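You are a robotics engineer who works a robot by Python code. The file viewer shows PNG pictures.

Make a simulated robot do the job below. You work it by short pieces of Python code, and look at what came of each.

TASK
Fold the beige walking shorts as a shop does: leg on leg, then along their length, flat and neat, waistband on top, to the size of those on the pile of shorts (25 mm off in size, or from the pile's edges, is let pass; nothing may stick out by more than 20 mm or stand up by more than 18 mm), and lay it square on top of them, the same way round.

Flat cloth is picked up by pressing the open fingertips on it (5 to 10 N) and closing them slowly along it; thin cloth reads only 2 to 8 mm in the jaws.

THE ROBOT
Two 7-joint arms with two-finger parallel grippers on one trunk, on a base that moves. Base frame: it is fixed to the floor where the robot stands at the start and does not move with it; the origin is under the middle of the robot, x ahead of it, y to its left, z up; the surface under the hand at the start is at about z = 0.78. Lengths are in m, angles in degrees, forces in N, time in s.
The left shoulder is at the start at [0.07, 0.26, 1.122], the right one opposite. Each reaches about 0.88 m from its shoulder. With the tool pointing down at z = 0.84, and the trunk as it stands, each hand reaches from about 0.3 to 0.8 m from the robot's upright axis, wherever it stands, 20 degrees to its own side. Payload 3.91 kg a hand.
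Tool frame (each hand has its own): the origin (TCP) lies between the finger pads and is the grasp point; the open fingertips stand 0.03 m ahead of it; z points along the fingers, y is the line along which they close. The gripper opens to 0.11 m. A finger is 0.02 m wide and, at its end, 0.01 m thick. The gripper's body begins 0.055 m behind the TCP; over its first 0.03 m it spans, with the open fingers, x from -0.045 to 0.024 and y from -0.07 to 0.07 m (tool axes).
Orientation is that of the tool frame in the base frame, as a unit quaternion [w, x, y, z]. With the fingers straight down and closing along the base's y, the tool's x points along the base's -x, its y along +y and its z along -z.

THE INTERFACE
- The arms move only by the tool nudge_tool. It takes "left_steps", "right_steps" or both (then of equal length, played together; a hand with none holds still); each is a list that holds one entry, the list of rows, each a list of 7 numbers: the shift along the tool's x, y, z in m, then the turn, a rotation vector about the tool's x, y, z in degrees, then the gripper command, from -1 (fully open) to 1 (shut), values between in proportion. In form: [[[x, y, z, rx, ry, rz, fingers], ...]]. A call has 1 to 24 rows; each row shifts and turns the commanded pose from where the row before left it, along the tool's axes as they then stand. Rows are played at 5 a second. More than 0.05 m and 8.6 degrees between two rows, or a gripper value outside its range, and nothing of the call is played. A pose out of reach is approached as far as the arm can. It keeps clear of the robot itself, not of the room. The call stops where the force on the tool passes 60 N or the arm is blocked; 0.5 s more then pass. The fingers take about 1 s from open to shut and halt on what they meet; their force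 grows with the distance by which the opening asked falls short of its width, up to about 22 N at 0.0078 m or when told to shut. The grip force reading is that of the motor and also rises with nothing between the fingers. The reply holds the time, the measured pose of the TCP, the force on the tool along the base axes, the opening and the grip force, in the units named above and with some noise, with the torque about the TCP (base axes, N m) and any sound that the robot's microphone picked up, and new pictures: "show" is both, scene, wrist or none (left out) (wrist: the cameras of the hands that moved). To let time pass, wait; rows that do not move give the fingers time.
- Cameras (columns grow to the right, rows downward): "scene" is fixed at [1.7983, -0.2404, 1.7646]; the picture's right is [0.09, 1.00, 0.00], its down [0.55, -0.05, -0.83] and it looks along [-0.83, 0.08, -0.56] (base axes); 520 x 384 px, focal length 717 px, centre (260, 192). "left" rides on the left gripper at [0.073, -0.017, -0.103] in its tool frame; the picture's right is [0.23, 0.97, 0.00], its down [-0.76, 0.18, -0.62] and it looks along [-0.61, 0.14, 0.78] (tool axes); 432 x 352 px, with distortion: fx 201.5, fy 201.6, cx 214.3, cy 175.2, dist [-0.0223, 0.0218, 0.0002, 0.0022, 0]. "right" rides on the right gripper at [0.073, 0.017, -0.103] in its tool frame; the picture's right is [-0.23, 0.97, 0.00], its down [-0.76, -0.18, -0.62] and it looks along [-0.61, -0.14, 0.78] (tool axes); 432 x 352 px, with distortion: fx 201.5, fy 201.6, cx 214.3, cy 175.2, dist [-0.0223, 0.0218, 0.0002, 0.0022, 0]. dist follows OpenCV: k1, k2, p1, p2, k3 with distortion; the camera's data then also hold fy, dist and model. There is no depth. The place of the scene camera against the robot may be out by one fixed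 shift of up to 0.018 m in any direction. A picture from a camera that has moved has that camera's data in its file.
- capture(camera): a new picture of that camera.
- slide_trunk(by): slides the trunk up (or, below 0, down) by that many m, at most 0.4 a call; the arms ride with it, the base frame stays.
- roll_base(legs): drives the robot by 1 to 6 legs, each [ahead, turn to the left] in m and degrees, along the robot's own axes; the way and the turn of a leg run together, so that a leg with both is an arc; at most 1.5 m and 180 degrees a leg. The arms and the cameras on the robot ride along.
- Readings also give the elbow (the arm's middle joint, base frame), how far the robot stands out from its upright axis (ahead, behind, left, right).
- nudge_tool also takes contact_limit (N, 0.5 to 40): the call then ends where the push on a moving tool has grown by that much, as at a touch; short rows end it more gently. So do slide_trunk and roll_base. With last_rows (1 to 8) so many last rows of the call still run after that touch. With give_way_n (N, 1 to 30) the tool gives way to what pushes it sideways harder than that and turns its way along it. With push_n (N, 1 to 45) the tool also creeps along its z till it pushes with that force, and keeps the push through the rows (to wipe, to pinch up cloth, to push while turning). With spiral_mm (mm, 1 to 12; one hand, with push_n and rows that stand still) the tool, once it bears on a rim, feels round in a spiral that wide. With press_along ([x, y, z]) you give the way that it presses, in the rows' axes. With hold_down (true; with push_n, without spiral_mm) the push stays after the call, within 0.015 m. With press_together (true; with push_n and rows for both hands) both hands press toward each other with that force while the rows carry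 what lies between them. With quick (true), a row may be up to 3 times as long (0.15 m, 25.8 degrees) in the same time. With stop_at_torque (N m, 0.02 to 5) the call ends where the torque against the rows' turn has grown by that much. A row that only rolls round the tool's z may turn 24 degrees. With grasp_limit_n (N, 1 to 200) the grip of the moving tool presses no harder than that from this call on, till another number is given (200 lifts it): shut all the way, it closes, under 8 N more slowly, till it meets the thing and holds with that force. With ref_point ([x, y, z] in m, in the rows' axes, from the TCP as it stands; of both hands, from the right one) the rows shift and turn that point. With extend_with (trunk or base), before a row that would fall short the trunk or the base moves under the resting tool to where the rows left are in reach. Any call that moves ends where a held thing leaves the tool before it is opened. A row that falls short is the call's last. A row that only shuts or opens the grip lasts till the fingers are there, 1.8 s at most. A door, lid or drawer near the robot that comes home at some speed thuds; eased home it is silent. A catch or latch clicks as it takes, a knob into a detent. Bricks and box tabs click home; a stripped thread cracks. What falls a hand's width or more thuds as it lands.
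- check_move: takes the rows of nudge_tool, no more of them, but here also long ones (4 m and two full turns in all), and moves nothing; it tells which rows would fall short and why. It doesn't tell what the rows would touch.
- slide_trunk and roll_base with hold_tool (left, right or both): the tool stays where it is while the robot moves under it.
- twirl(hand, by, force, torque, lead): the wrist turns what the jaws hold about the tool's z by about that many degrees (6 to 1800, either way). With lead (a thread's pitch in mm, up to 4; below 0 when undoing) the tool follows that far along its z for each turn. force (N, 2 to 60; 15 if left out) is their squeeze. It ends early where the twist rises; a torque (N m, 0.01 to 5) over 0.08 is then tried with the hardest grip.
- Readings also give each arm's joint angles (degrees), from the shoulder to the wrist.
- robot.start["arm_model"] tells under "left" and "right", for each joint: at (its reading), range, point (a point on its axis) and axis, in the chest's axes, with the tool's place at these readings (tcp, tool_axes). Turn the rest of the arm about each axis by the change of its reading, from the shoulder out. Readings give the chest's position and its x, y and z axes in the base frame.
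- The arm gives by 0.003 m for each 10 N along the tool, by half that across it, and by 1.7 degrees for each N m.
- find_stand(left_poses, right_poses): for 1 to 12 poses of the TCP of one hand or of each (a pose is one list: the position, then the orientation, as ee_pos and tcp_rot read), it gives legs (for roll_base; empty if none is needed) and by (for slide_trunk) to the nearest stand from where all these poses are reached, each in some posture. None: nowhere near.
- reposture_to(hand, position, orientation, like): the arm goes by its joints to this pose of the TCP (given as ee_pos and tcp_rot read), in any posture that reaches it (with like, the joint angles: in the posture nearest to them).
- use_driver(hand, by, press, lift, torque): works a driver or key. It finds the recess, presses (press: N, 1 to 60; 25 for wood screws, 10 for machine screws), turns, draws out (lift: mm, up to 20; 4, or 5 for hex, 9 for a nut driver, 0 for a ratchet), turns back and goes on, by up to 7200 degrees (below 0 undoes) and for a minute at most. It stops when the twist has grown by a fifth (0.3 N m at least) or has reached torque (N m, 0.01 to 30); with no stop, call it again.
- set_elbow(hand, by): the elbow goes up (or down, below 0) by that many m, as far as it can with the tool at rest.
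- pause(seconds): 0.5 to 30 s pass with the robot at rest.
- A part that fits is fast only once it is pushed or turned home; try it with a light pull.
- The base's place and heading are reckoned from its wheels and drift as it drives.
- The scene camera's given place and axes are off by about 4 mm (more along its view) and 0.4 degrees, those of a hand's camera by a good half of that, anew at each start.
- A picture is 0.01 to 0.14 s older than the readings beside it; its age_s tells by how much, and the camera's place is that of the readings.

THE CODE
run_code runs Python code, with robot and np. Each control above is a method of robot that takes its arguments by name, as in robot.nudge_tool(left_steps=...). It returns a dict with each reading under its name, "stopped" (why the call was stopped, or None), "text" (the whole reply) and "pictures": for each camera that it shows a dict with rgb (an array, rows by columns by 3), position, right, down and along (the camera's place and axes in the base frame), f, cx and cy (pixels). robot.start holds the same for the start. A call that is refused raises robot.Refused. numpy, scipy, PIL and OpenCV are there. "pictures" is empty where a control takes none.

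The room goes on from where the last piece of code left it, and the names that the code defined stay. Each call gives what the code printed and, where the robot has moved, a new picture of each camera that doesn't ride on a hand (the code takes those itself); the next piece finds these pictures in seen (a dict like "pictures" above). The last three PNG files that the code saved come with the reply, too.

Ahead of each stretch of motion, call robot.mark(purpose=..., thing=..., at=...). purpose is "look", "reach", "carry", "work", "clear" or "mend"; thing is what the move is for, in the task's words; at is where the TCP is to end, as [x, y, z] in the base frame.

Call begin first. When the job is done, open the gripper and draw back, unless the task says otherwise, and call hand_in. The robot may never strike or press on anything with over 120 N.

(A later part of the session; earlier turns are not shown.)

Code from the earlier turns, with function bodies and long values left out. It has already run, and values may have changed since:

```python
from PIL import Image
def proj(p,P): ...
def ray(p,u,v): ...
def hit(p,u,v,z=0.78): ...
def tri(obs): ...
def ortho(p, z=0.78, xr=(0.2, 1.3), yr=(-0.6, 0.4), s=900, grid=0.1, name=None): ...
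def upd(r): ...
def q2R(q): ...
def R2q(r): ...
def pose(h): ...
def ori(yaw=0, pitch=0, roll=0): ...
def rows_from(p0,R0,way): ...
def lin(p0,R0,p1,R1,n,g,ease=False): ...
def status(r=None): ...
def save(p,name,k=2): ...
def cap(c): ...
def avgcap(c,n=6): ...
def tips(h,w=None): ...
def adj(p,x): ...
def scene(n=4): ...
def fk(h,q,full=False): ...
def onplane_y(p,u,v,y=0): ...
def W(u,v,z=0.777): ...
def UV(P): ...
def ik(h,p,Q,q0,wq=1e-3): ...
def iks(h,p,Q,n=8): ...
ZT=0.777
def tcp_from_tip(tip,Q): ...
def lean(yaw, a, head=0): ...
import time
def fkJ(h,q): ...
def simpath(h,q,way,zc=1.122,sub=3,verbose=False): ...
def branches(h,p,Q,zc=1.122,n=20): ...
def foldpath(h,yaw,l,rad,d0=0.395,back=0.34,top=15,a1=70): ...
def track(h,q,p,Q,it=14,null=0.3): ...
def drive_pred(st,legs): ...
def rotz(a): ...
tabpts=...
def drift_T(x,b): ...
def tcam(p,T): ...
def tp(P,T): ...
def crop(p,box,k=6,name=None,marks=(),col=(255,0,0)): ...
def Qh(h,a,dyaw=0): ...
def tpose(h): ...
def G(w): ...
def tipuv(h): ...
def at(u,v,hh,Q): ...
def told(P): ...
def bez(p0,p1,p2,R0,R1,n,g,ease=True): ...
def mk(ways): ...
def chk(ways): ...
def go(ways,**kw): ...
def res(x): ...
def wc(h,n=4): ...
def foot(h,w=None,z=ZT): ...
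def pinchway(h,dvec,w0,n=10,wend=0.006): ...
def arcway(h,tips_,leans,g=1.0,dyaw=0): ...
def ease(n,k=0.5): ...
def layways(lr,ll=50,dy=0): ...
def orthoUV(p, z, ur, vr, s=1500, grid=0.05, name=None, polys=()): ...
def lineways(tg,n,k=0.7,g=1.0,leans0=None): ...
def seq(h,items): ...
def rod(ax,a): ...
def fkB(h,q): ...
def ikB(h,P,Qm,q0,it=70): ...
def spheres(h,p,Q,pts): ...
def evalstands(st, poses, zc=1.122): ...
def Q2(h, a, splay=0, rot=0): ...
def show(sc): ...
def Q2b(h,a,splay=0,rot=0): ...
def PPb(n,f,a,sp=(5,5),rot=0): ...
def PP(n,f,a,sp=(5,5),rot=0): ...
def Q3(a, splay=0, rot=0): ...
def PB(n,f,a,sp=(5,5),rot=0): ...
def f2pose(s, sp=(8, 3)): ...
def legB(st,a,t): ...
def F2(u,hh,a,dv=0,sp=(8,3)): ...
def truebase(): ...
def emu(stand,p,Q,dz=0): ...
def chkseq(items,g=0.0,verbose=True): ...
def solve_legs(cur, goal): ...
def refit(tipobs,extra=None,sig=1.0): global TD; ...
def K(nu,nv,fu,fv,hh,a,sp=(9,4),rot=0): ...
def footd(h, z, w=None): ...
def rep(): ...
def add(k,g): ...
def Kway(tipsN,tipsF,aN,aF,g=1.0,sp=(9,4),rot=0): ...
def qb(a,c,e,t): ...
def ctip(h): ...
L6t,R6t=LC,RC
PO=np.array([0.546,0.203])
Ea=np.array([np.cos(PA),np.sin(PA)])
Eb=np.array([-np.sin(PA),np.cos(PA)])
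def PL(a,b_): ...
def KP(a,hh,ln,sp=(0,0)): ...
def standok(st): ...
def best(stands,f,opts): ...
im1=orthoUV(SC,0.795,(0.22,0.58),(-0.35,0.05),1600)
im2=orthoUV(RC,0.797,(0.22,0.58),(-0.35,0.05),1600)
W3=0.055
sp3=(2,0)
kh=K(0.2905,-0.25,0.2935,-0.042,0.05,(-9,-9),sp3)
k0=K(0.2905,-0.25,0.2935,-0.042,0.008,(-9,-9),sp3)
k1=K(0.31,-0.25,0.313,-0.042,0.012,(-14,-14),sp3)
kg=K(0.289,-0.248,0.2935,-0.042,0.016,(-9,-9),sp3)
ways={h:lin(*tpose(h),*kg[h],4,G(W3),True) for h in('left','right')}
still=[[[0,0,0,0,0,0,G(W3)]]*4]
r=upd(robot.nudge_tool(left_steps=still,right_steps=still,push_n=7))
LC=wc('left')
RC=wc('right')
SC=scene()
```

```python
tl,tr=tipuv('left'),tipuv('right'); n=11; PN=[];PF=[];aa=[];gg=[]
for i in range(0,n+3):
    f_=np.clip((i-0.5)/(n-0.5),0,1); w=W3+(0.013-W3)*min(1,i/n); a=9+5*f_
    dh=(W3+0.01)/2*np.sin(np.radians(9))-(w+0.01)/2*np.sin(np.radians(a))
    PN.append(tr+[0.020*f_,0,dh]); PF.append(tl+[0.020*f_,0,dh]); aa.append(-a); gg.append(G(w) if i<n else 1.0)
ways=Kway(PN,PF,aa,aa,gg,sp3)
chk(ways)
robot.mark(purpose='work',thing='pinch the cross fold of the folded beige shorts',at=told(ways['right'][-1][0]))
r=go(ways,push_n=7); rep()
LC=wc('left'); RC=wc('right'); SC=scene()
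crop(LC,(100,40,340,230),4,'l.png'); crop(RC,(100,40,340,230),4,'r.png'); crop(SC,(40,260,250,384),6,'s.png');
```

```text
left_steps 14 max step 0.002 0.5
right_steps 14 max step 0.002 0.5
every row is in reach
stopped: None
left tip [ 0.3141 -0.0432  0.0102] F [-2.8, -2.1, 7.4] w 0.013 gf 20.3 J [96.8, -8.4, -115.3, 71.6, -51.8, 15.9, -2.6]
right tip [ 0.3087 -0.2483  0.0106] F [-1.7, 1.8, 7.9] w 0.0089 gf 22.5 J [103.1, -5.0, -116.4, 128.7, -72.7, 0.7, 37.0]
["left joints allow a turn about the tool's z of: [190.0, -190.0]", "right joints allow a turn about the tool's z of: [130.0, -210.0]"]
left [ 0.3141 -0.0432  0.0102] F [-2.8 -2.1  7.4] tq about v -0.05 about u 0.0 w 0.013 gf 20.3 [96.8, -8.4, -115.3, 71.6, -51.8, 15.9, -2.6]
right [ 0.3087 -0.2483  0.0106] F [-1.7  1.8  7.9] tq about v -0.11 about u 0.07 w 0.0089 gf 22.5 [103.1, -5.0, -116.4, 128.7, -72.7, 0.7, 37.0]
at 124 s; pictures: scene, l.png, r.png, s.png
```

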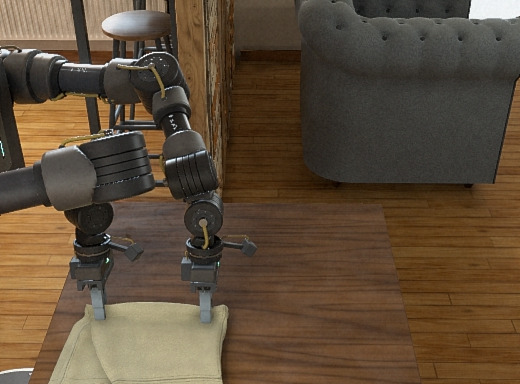

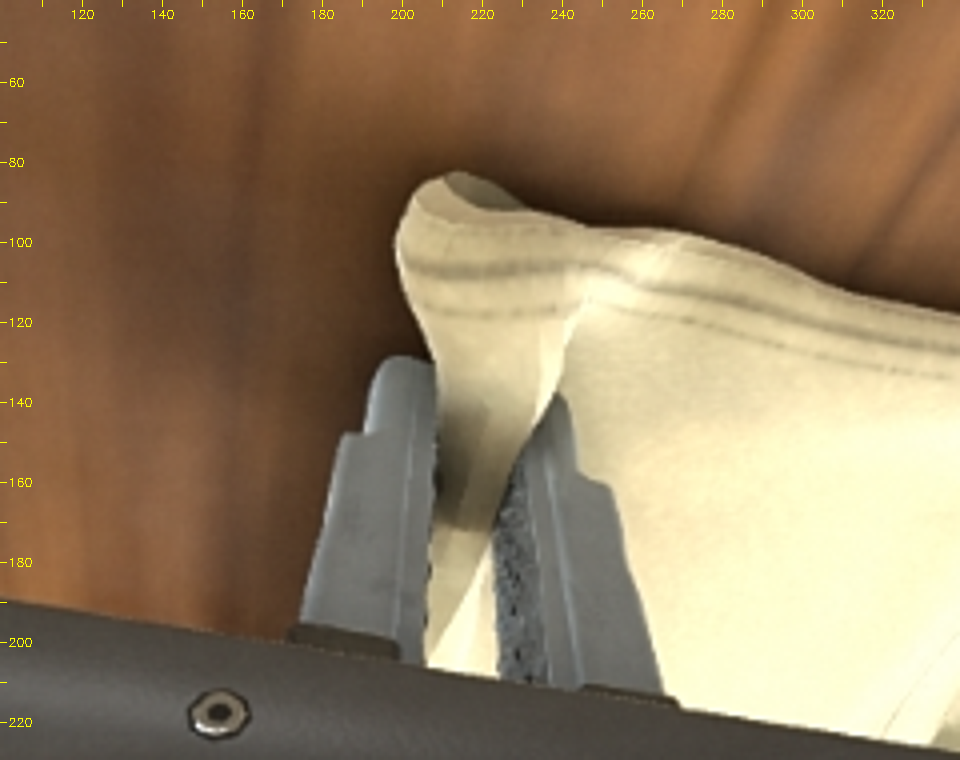

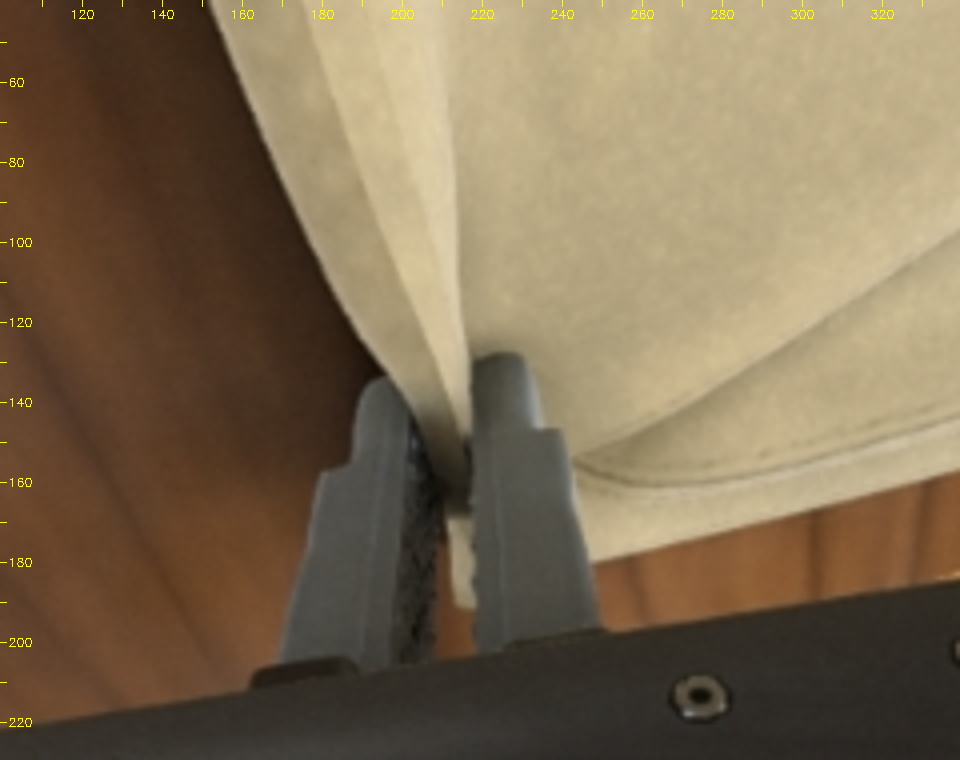

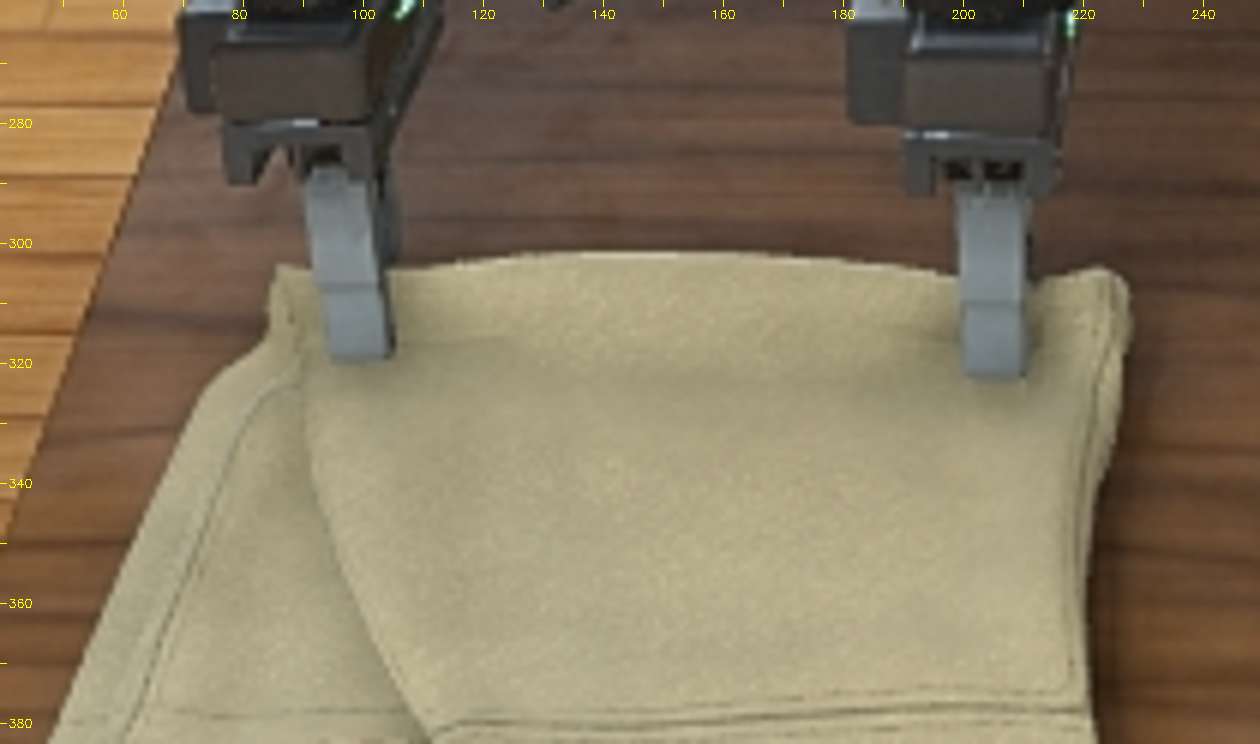

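```python
n=15; t=ease(n,0.7); tl,tr=tipuv('left'),tipuv('right')
for uN,aN1 in((0.385,-10),(0.37,-10),(0.36,-14)):
    ways=Kway(qb(tr,(0.34,-0.247,0.13),(uN,-0.235,0.295),t),qb(tl,(0.345,-0.042,0.13),(uN+0.003,-0.030,0.295),t),-14+(aN1+14)*t,-14-8*t,1.0,sp3)
    chk(ways); print(evalstands(truebase()[None],{h:ways[h][-1][:2] for h in ways})[0])
```

```text
left_steps 15 max step 0.028 0.7
right_steps 15 max step 0.028 0.4
every row is in reach
[7.16595669]
left_steps 15 max step 0.027 0.7
right_steps 15 max step 0.028 0.4
every row is in reach
[9.80682796]
left_steps 15 max step 0.027 0.7
right_steps 15 max step 0.027 0.1
every row is in reach
[11.59650229]
at 124 s; pictures: scene
```

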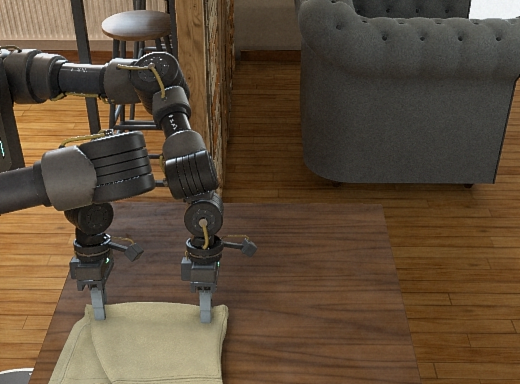

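```python
uN,aN1=0.37,-12
ways=Kway(qb(tr,(0.34,-0.247,0.13),(uN,-0.235,0.295),t),qb(tl,(0.345,-0.042,0.13),(uN+0.003,-0.030,0.295),t),-14+(aN1+14)*t,-14-7*t,1.0,sp3)
robot.mark(purpose='carry',thing='the folded beige shorts to the pile of shorts',at=told(W(*PL(0.04,-0.25),0.86)))
r=go(ways); time.sleep(1.5)
LC=wc('left'); RC=wc('right'); SC=scene()
crop(LC,(0,0,432,230),3,'l.png'); crop(RC,(0,0,432,230),3,'r.png'); crop(SC,(20,160,280,384),5,'s.png');
```

```text
stopped: None
left tip [ 0.3761 -0.0305  0.2924] F [-0.3, -1.4, -1.3] w 0.0105 gf 14.2 J [122.6, -16.0, -107.3, 52.3, -62.8, 45.6, -5.2]
right tip [ 0.3719 -0.2353  0.2926] F [-0.2, 0.9, -1.0] w 0.0081 gf 21.0 J [145.8, 16.9, -105.5, 130.2, -69.8, 43.8, 16.3]
["left joints allow a turn about the tool's z of: [150.0, -190.0]", "right joints allow a turn about the tool's z of: [150.0, -180.0]"]
at 130 s; pictures: scene, l.png, r.png, s.png
```

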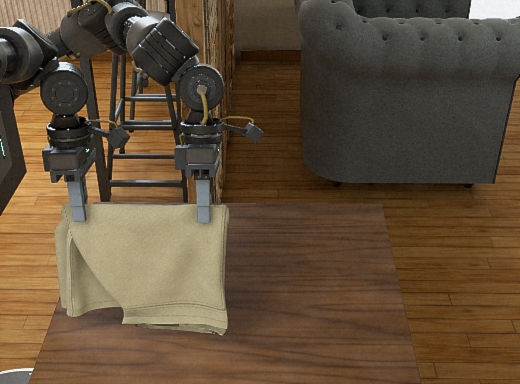

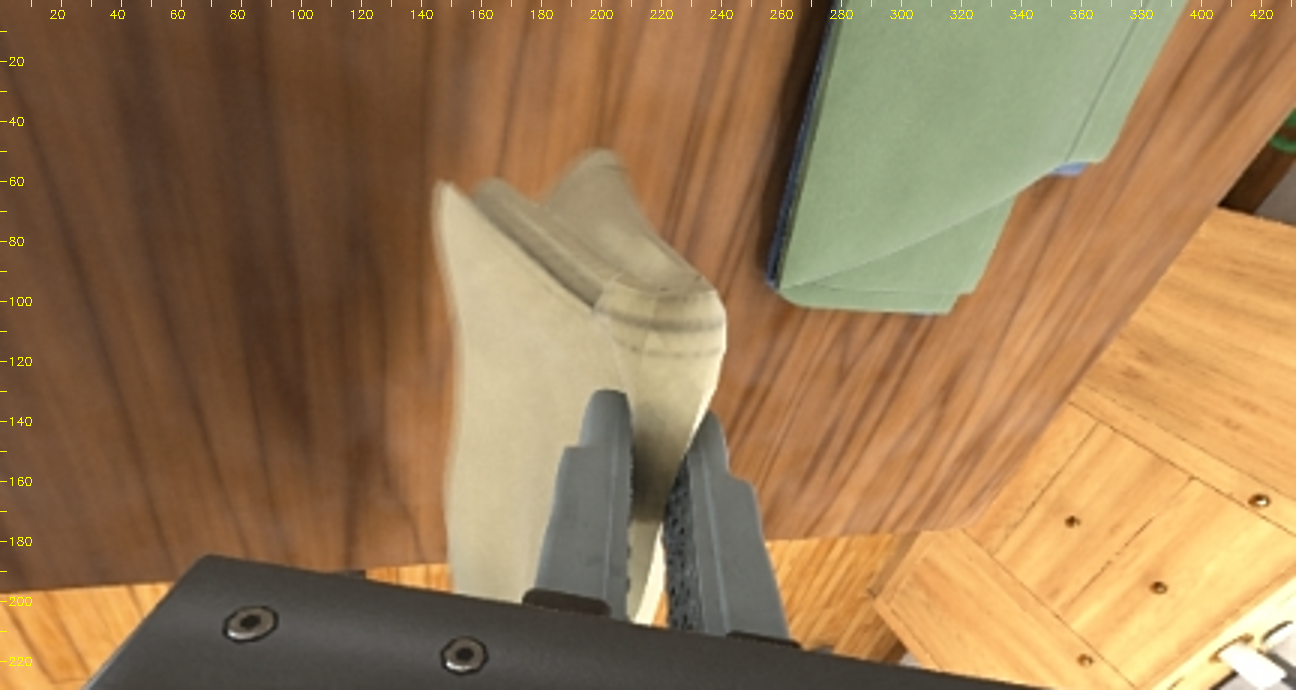

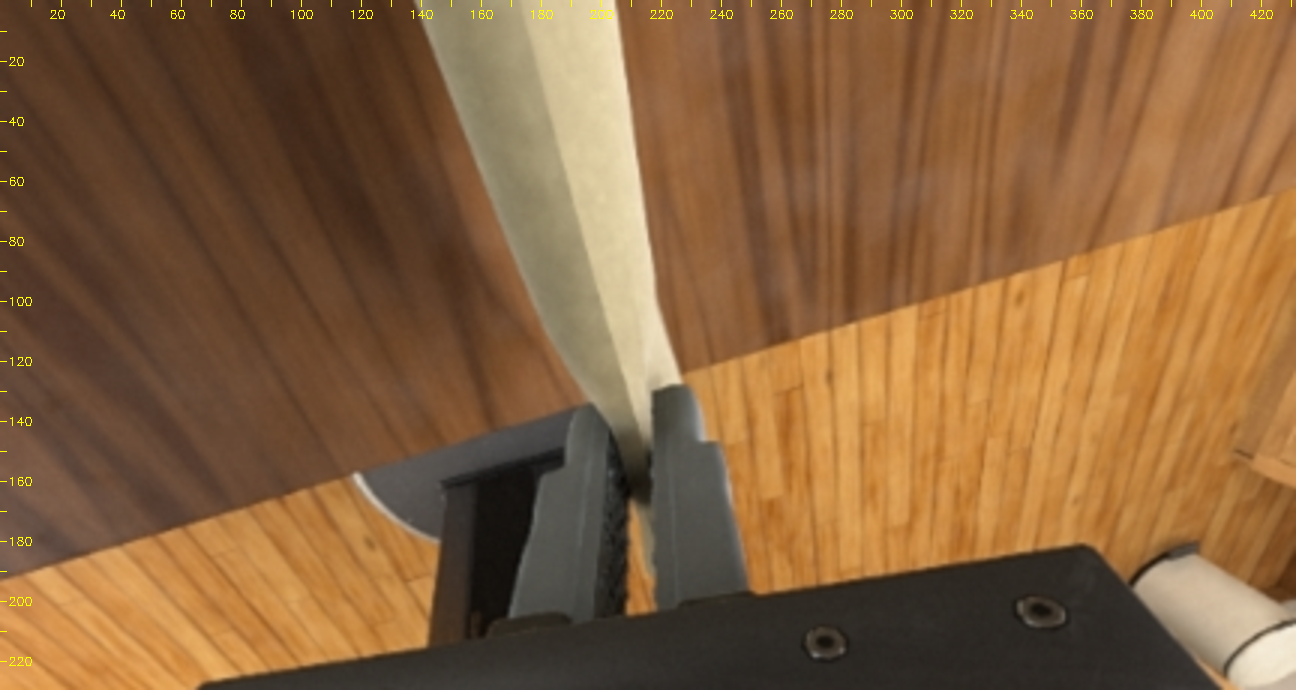

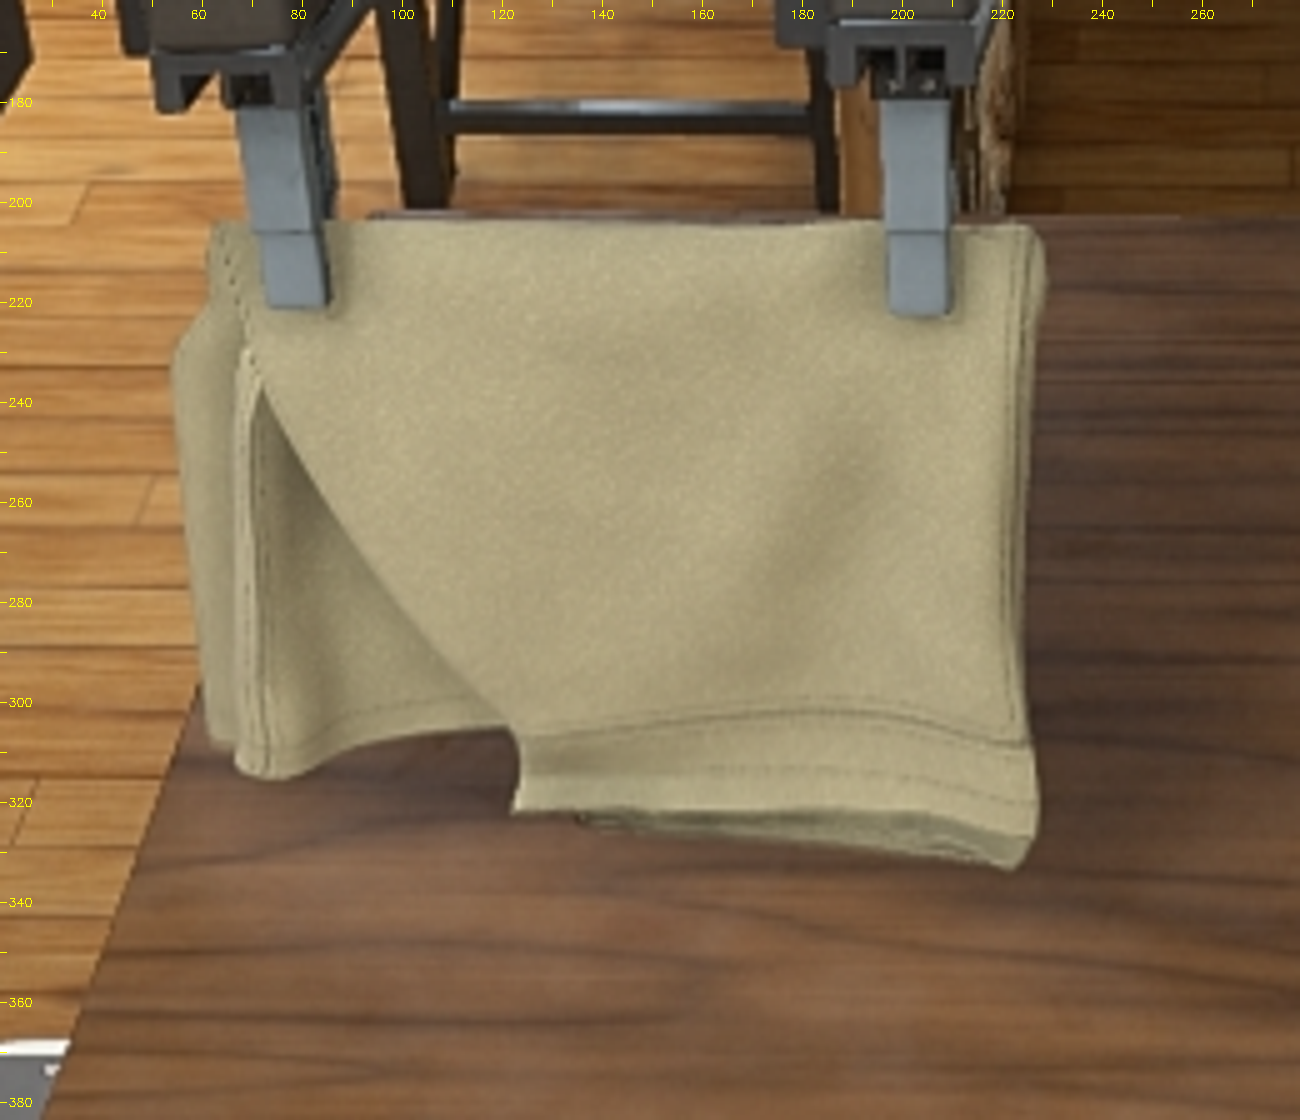

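```python
r=upd(robot.roll_base(legs=[[0,-36.8],[0.197,0]])); print(r['stopped'],truebase()); rep(); time.sleep(2)
LC=wc('left'); RC=wc('right'); SC=scene()
pilepts=[W(0.547,0.203,0.808),W(0.592,-0.068,0.805),W(0.806,0.246,0.806),W(0.838,0.06,0.803),W(0.788,-0.076,0.79)]
crop(LC,(0,0,432,230),3,'l.png',pilepts+tabpts); crop(RC,(0,0,432,230),3,'r.png',pilepts+tabpts);
```

```text
None [  0.31751039  -0.43027555 -39.71774553]
left [ 0.7979 -0.1032  0.2921] F [-1.  -1.  -1.1] tq about v -0.01 about u 0.05 w 0.0081 gf 21.8 [122.5, -16.0, -107.2, 52.5, -62.7, 45.5, -5.5]
right [ 0.6704 -0.2634  0.293 ] F [ 0.1  0.6 -0.9] tq about v -0.03 about u -0.01 w 0.0081 gf 20.4 [145.8, 16.9, -105.4, 130.2, -69.9, 43.9, 16.2]
at 138 s; pictures: scene, l.png, r.png
```

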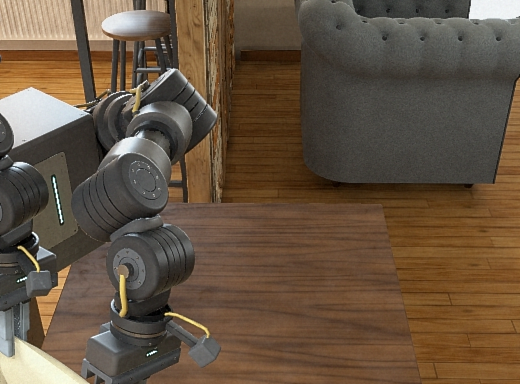

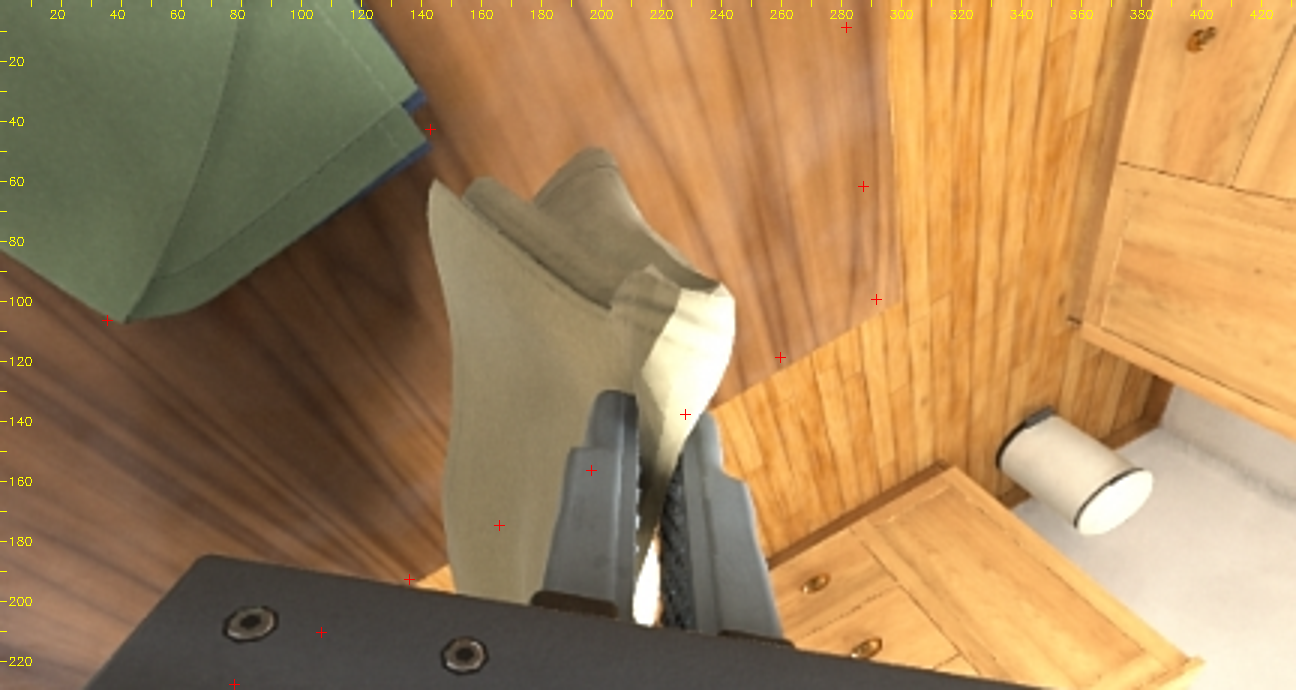

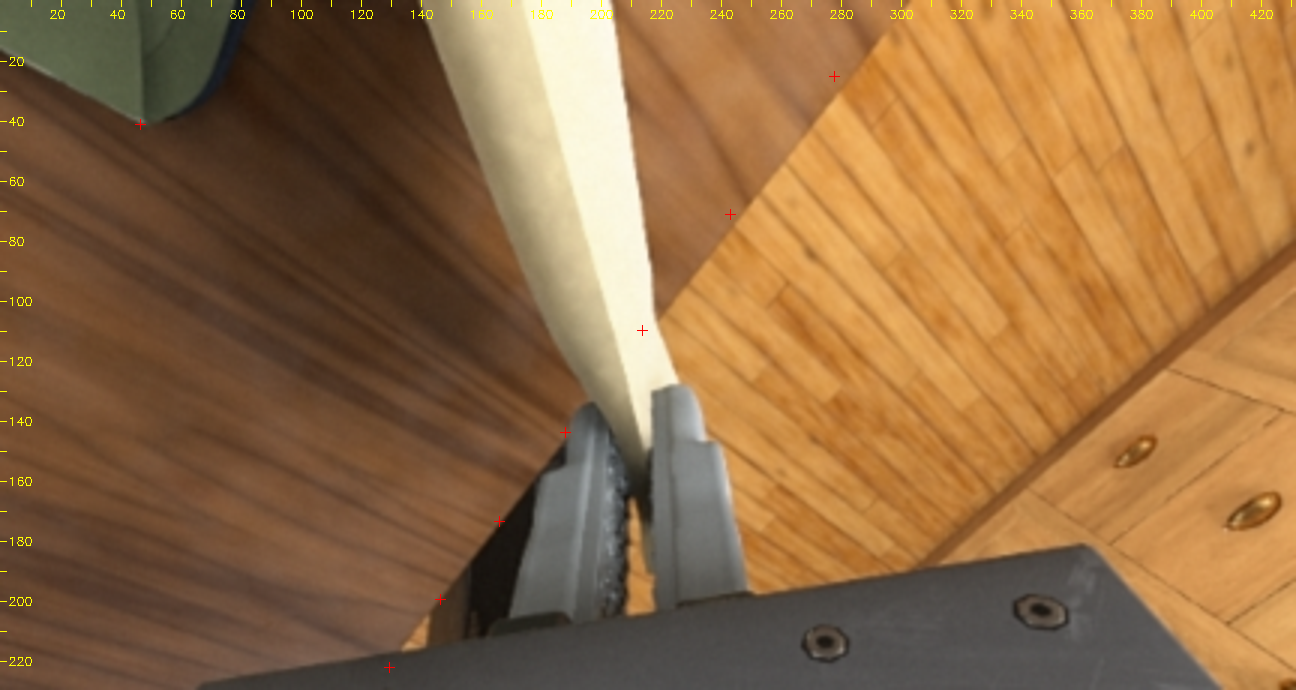

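```python
Lraw=avgcap('left',3); Rraw=avgcap('right',3)
def extra(T):
    l=tcam(Lraw,T); rr=tcam(Rraw,T); o=[]
    o+=list((UV(hit(l,41.5,106.5,0.805))-[0.592,-0.068])/0.003)+list((UV(hit(l,143.5,48,0.79))-[0.788,-0.076])/0.005)+list((UV(hit(rr,47.5,39.5,0.805))-[0.592,-0.068])/0.003)
    for c,u,v in[(rr,297,9),(rr,221,104),(rr,135,213),(l,299,101),(l,238,137),(l,140,194)]: o.append((UV(hit(c,u,v,0.78))[1]+0.346)/0.004)
    return o
refit([],extra); print(truebase(),tipuv('left'),tipuv('right'))
BN,BF=-0.2495,-0.0445
cur=truebase()[None]
for ln,sp_ in(((-15,-45),(6,-8)),((-25,-48),(8,-8)),((-35,-48),(10,-8)),((-35,-50),(14,-4)),((-30,-45),(6,0))):
    print(ln,sp_,[round(float(evalstands(cur,KP(a,hh,ln,sp_))[0][0]),1) for a,hh in((0.31,0.29),(0.29,0.27),(0.24,0.23),(0.16,0.17),(0.1,0.11))])
for ln,sp_ in(((-15,-35),(0,0)),((-20,-35),(0,0)),((-25,-35),(-5,0)),((-20,-42),(0,0)),((-28,-35),(5,0))):
    print(ln,sp_,[round(float(evalstands(cur,KP(a,hh,ln,sp_))[0][0]),1) for a,hh in((0.1,0.11),(0.04,0.054),(0.0,0.06),(-0.02,0.09))])
```

```text
drift change [ 0.0036 -0.0019] 1.15 res [ 0.9 -0.1 -1.4  0.3 -0.1  1.1  0.1  0.4  0.5 -0.3 -1.  -1.2  0.4 -0.2
  1.3]
[  0.3213004   -0.43177259 -38.56912531] [ 0.79500634 -0.09513641  0.29214206] [ 0.67074747 -0.25785538  0.29299911]
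(-15, -45) (6, -8) [12.5, 15.8, 18.8, 21.4, 18.9]
(-25, -48) (8, -8) [15.5, 16.6, 18.2, 19.2, 13.6]
(-35, -48) (10, -8) [15.7, 16.1, 16.7, 15.2, 8.1]
(-35, -50) (14, -4) [17.8, 18.0, 18.2, 17.2, 9.4]
(-30, -45) (6, 0) [11.3, 14.9, 16.2, 15.8, 9.5]
(-15, -35) (0, 0) [14.9, 9.6, 6.8, 5.6]
(-20, -35) (0, 0) [12.0, 7.2, 3.7, 2.2]
(-25, -35) (-5, 0) [6.8, 1.1, -1.0, -1.0]
(-20, -42) (0, 0) [12.0, 7.2, 3.7, 2.2]
(-28, -35) (5, 0) [10.2, 4.1, -1.0, -1.0]
at 138 s; pictures: none, as the robot has not moved
```

```python
kp=KP(0.295,0.285,(-30,-47),(4,0))
n=16; t=ease(n,0.8); tl,tr=tipuv('left'),tipuv('right')
eN=np.r_[PL(0.295,BN),0.285]; eF=np.r_[PL(0.295,BF),0.285]
c0=(tl+tr)/2; c1=(eN+eF)/2; d0=(tl-tr)[:2]; half=np.linalg.norm(d0)/2; r0=np.degrees(np.arctan2(-d0[0],d0[1])); print(half*2,r0)
rots=r0+(9.4-r0)*t; Cc=c0+(c1-c0)*t[:,None]; Dv=np.c_[-np.sin(np.radians(rots)),np.cos(np.radians(rots)),0*rots]*half
ways=Kway(Cc-Dv,Cc+Dv,-12-18*t,-21-26*t,1.0,np.c_[2+2*t,0*t],rots)
chk(ways)
robot.mark(purpose='carry',thing='the folded beige shorts onto the pile of shorts',at=told(KP(0.04,0.054,(-18,-35))['right'][0]))
r=go(ways); time.sleep(2.0)
LC=wc('left',3); RC=wc('right',3)
crop(LC,(0,0,432,230),3,'l.png',pilepts); crop(RC,(0,0,432,230),3,'r.png',pilepts);
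```

```text
0.20473819165168874 -37.36683618342466
left_steps 16 max step 0.027 4.8
right_steps 16 max step 0.03 4.6
every row is in reach
stopped: None
left tip [0.8452 0.2078 0.2841] F [0.3, -2.3, -1.0] w 0.0076 gf 20.7 J [105.9, -4.8, -105.6, 26.0, -46.0, 25.6, 7.0]
right tip [0.8788 0.0056 0.2839] F [-0.1, 1.4, -0.7] w 0.0078 gf 20.6 J [129.6, -2.0, -133.7, 70.7, -68.5, 21.8, -72.8]
["left joints allow a turn about the tool's z of: [220.0, -170.0]", "right joints allow a turn about the tool's z of: [250.0, -100.0]"]
at 143 s; pictures: scene, l.png, r.png
```

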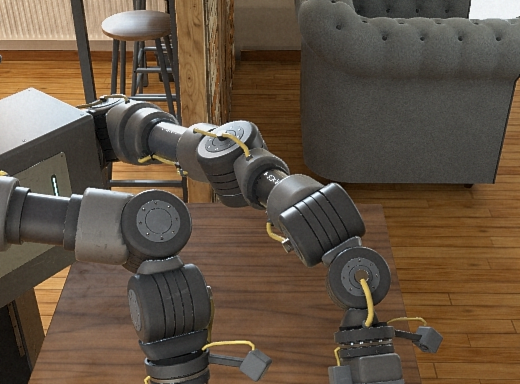

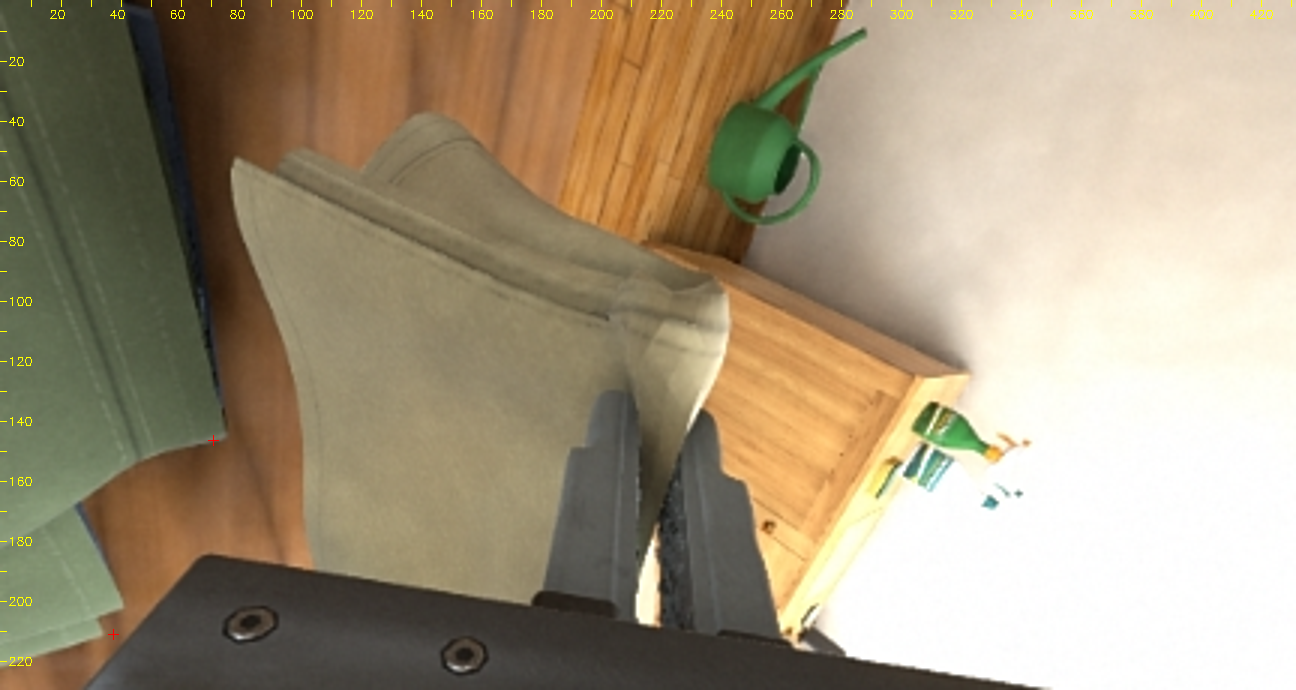

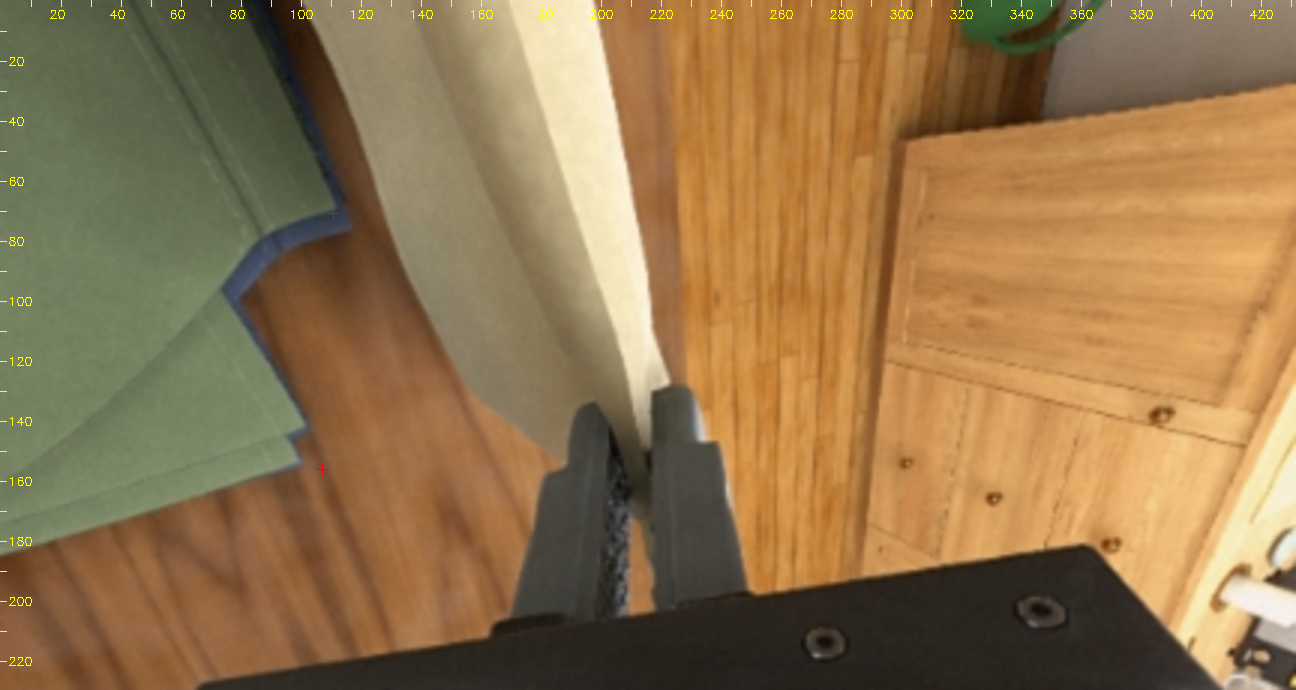

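```python
def AB(P): d=UV(P)-PO; return np.r_[d@Ea,d@Eb,P[2]-ZT]
def onsphere(c,u,v,C,r_):
    d=ray(c,u,v); o=c['position']-C; b_=d@o; t_=-b_+np.sqrt(b_*b_-o@o+r_*r_); return c['position']+t_*d
pL_,QL_=tpose('left'); tipL=pL_+QL_.apply([0,0,0.03]); pR_,QR_=tpose('right'); tipR=pR_+QR_.apply([0,0,0.03])
print('tips',AB(tipL),AB(tipR))
for n_,u,v,r_ in[('hem1',78,53,0.175),('hem2',98,50,0.175),('waist',142,38,0.215),('hem mid',100,140,0.19),('hem mid2',103,185,0.21)]: print(n_,np.round(AB(onsphere(LC,u,v,tipL,r_)),3))
for n_,u,v,r_ in[('hem outer',158,132,0.185),('hem',130,75,0.177),('hem',106,10,0.19)]: print(n_,np.round(AB(onsphere(RC,u,v,tipR,r_)),3))
for n_,obs in dict(wb=[(LC,75,145),(RC,111.5,69.5)],seam=[(LC,46,153),(RC,89,77.5)],hemo=[(LC,34.5,210.5),(RC,99.5,154)],hemi=[(LC,40.5,201.5),(RC,101,142)]).items():
    X,e=tri(obs); print(n_,np.round(AB(X),3),e)
print([np.round(AB(hit(LC,u,v,0.803)),3) for u,v in[(44,10),(60,75),(75,145)]],[np.round(AB(hit(RC,u,v,0.803)),3) for u,v in[(85,3),(111.5,69.5)]])
```

```text
tips [ 0.29596242 -0.04417063  0.28405219] [ 0.29609076 -0.24907177  0.28389233]
hem1 [ 0.27  -0.031  0.111]
hem2 [ 0.29  -0.027  0.11 ]
waist [ 0.359 -0.016  0.081]
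hem mid [ 0.278 -0.13   0.116]
hem mid2 [ 0.266 -0.19   0.136]
hem outer [ 0.285 -0.282  0.102]
hem [ 0.278 -0.198  0.115]
hem [ 0.28  -0.138  0.131]
wb [ 0.268 -0.187  0.028] [array([-1.3,  0.5]), array([ 1.1, -0.8])]
seam [ 0.231 -0.189  0.029] [array([ 0.4, -0.2]), array([-0.4,  0.2])]
hemo [ 0.188 -0.302  0.023] [array([-1.4,  0.9]), array([ 1. , -0.8])]
hemi [ 0.2   -0.283  0.027] [array([-1. ,  0.6]), array([ 0.8, -0.6])]
[array([ 0.273, -0.012,  0.026]), array([ 0.273, -0.079,  0.026]), array([ 0.271, -0.188,  0.026])] [array([ 0.273, -0.109,  0.026]), array([ 0.267, -0.188,  0.026])]
at 143 s; pictures: none, as the robot has not moved
```

```python
from scipy.interpolate import CubicSpline
def spline(pts,n,k=0.6):
    pts=np.array(pts,float); s=np.r_[0,np.cumsum(np.linalg.norm(np.diff(pts[:,:2],axis=0),axis=1))]
    return CubicSpline(s,pts,bc_type='natural')(ease(n,k)*s[-1])
def PWay(P,g=1.0):
    # rows of a,h,lean near,lean far,splay near
    N_=[np.r_[PL(p[0],BN),p[1]] for p in P]; F_=[np.r_[PL(p[0],BF),p[1]] for p in P]
    return Kway(N_,F_,P[:,2],P[:,3],g,np.c_[P[:,4],0*P[:,4]],9.4)
P=spline([(0.296,0.284,-30,-47,4),(0.303,0.235,-30,-47,4),(0.282,0.203,-30,-47,4),(0.23,0.193,-29,-45,4),(0.185,0.181,-27,-43,4)],16)
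print(np.round(P[:,:2],3).tolist())
ways=PWay(P); chk(ways)
r=go(ways); time.sleep(0.6)
LC=wc('left',3); RC=wc('right',3)
crop(LC,(0,0,432,230),3,'l.png',pilepts); crop(RC,(0,0,432,230),3,'r.png',pilepts);
```

```text
[[0.298, 0.278], [0.3, 0.27], [0.303, 0.261], [0.304, 0.249], [0.303, 0.236], [0.298, 0.222], [0.289, 0.209], [0.277, 0.2], [0.262, 0.196], [0.247, 0.194], [0.232, 0.193], [0.219, 0.191], [0.207, 0.188], [0.198, 0.185], [0.19, 0.183], [0.185, 0.181]]
left_steps 16 max step 0.016 0.7
right_steps 16 max step 0.016 0.5
every row is in reach
stopped: None
left tip [0.7354 0.1896 0.1811] F [0.8, -2.3, -1.1] w 0.0076 gf 20.5 J [99.3, 21.1, -97.4, 75.0, -46.4, -0.9, 14.5]
right tip [ 0.7692 -0.0132  0.1816] F [0.0, 1.9, -0.7] w 0.0078 gf 20.2 J [123.2, -3.7, -123.6, 90.0, -70.5, 10.6, -50.9]
["left joints allow a turn about the tool's z of: [210.0, -180.0]", "right joints allow a turn about the tool's z of: [220.0, -130.0]"]
at 147 s; pictures: scene, l.png, r.png
```

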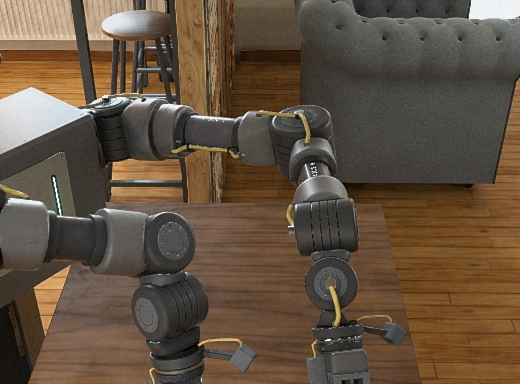

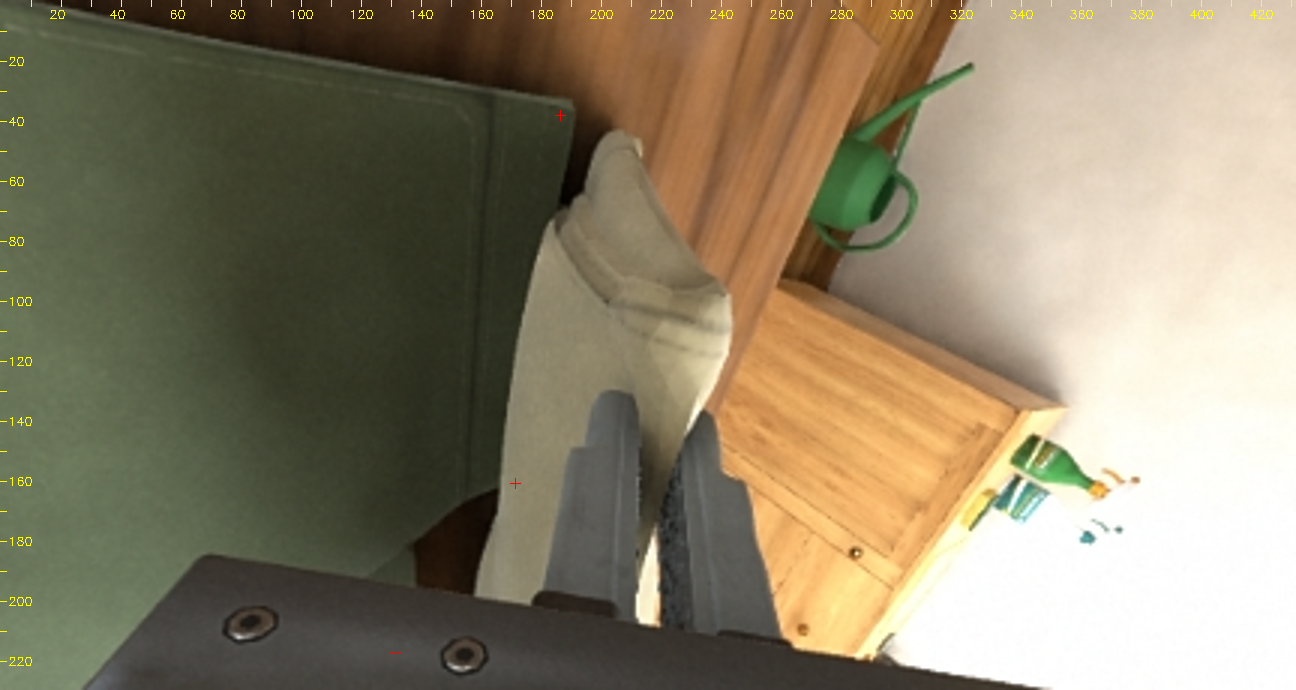

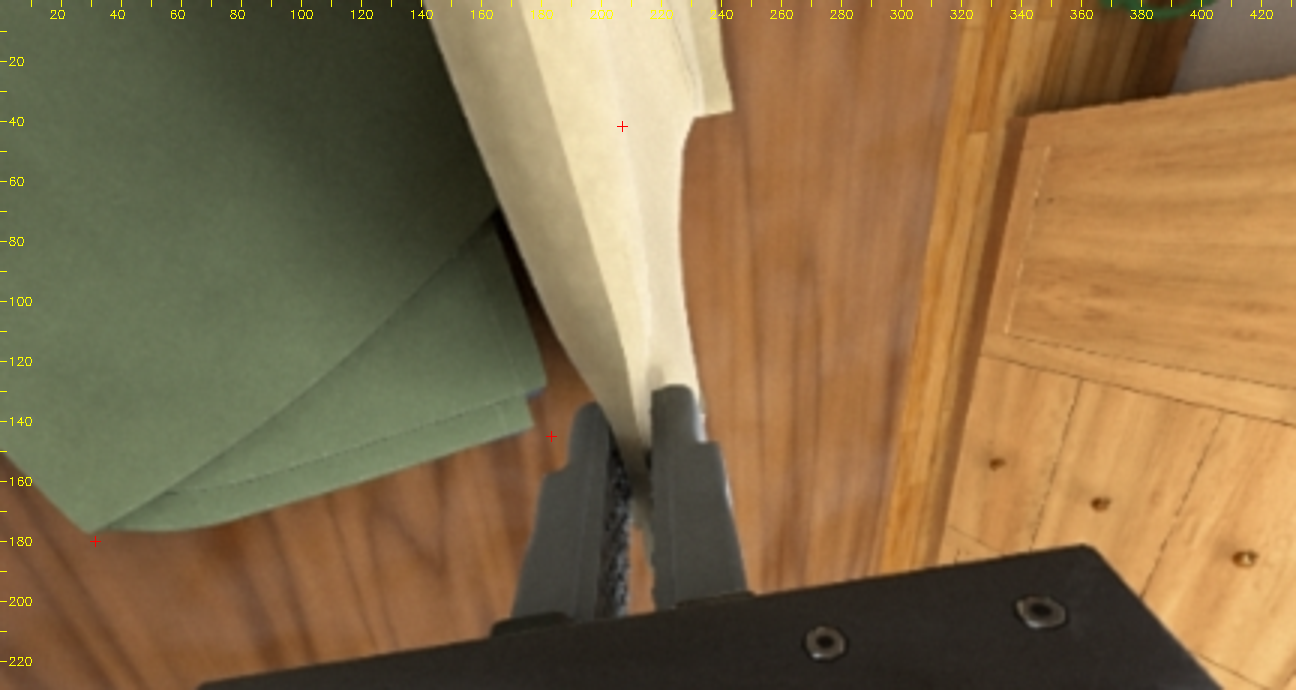

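```python
print('pile spine',[np.round(AB(hit(LC,u,v,0.807)),3) for u,v in[(45,1.5),(120,18),(189.5,33)]],'fold corner',np.round(AB(hit(RC,30,176.5,0.805)),3),np.round(AB(hit(RC,1,151,0.806)),3),'hem',np.round(AB(hit(RC,177,142,0.80)),3))
BN,BF=-0.2475,-0.0425
P=spline([(0.186,0.181,-27,-43,4),(0.14,0.158,-25,-41,3),(0.092,0.110,-22,-38,2.5),(0.054,0.056,-19,-35,2)],13,0.7)
ways=PWay(P); chk(ways)
r=go(ways); time.sleep(0.6)
LC=wc('left',4); RC=wc('right',4)
crop(LC,(0,0,432,230),3,'l.png',pilepts); crop(RC,(0,0,432,230),3,'r.png',pilepts);
```

```text
pile spine [array([0.127, 0.006, 0.03 ]), array([0.183, 0.007, 0.03 ]), array([0.266, 0.006, 0.03 ])] fold corner [ 0.003 -0.271  0.028] [-0.    -0.234  0.029] hem [ 0.184 -0.302  0.023]
left_steps 13 max step 0.02 0.9
right_steps 13 max step 0.02 0.9
every row is in reach
stopped: None
left tip [0.6059 0.169  0.0566] F [1.3, -1.4, -0.2] w 0.0076 gf 20.3 J [91.2, 36.1, -101.8, 96.9, -45.1, -11.0, 15.2]
right tip [ 0.6398 -0.0338  0.0557] F [0.4, 1.0, 0.4] w 0.0078 gf 19.6 J [110.7, -14.0, -120.7, 93.8, -68.7, 6.2, -33.2]
["left joints allow a turn about the tool's z of: [200.0, -170.0]", "right joints allow a turn about the tool's z of: [210.0, -110.0]"]
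at 152 s; pictures: scene, l.png, r.png
```

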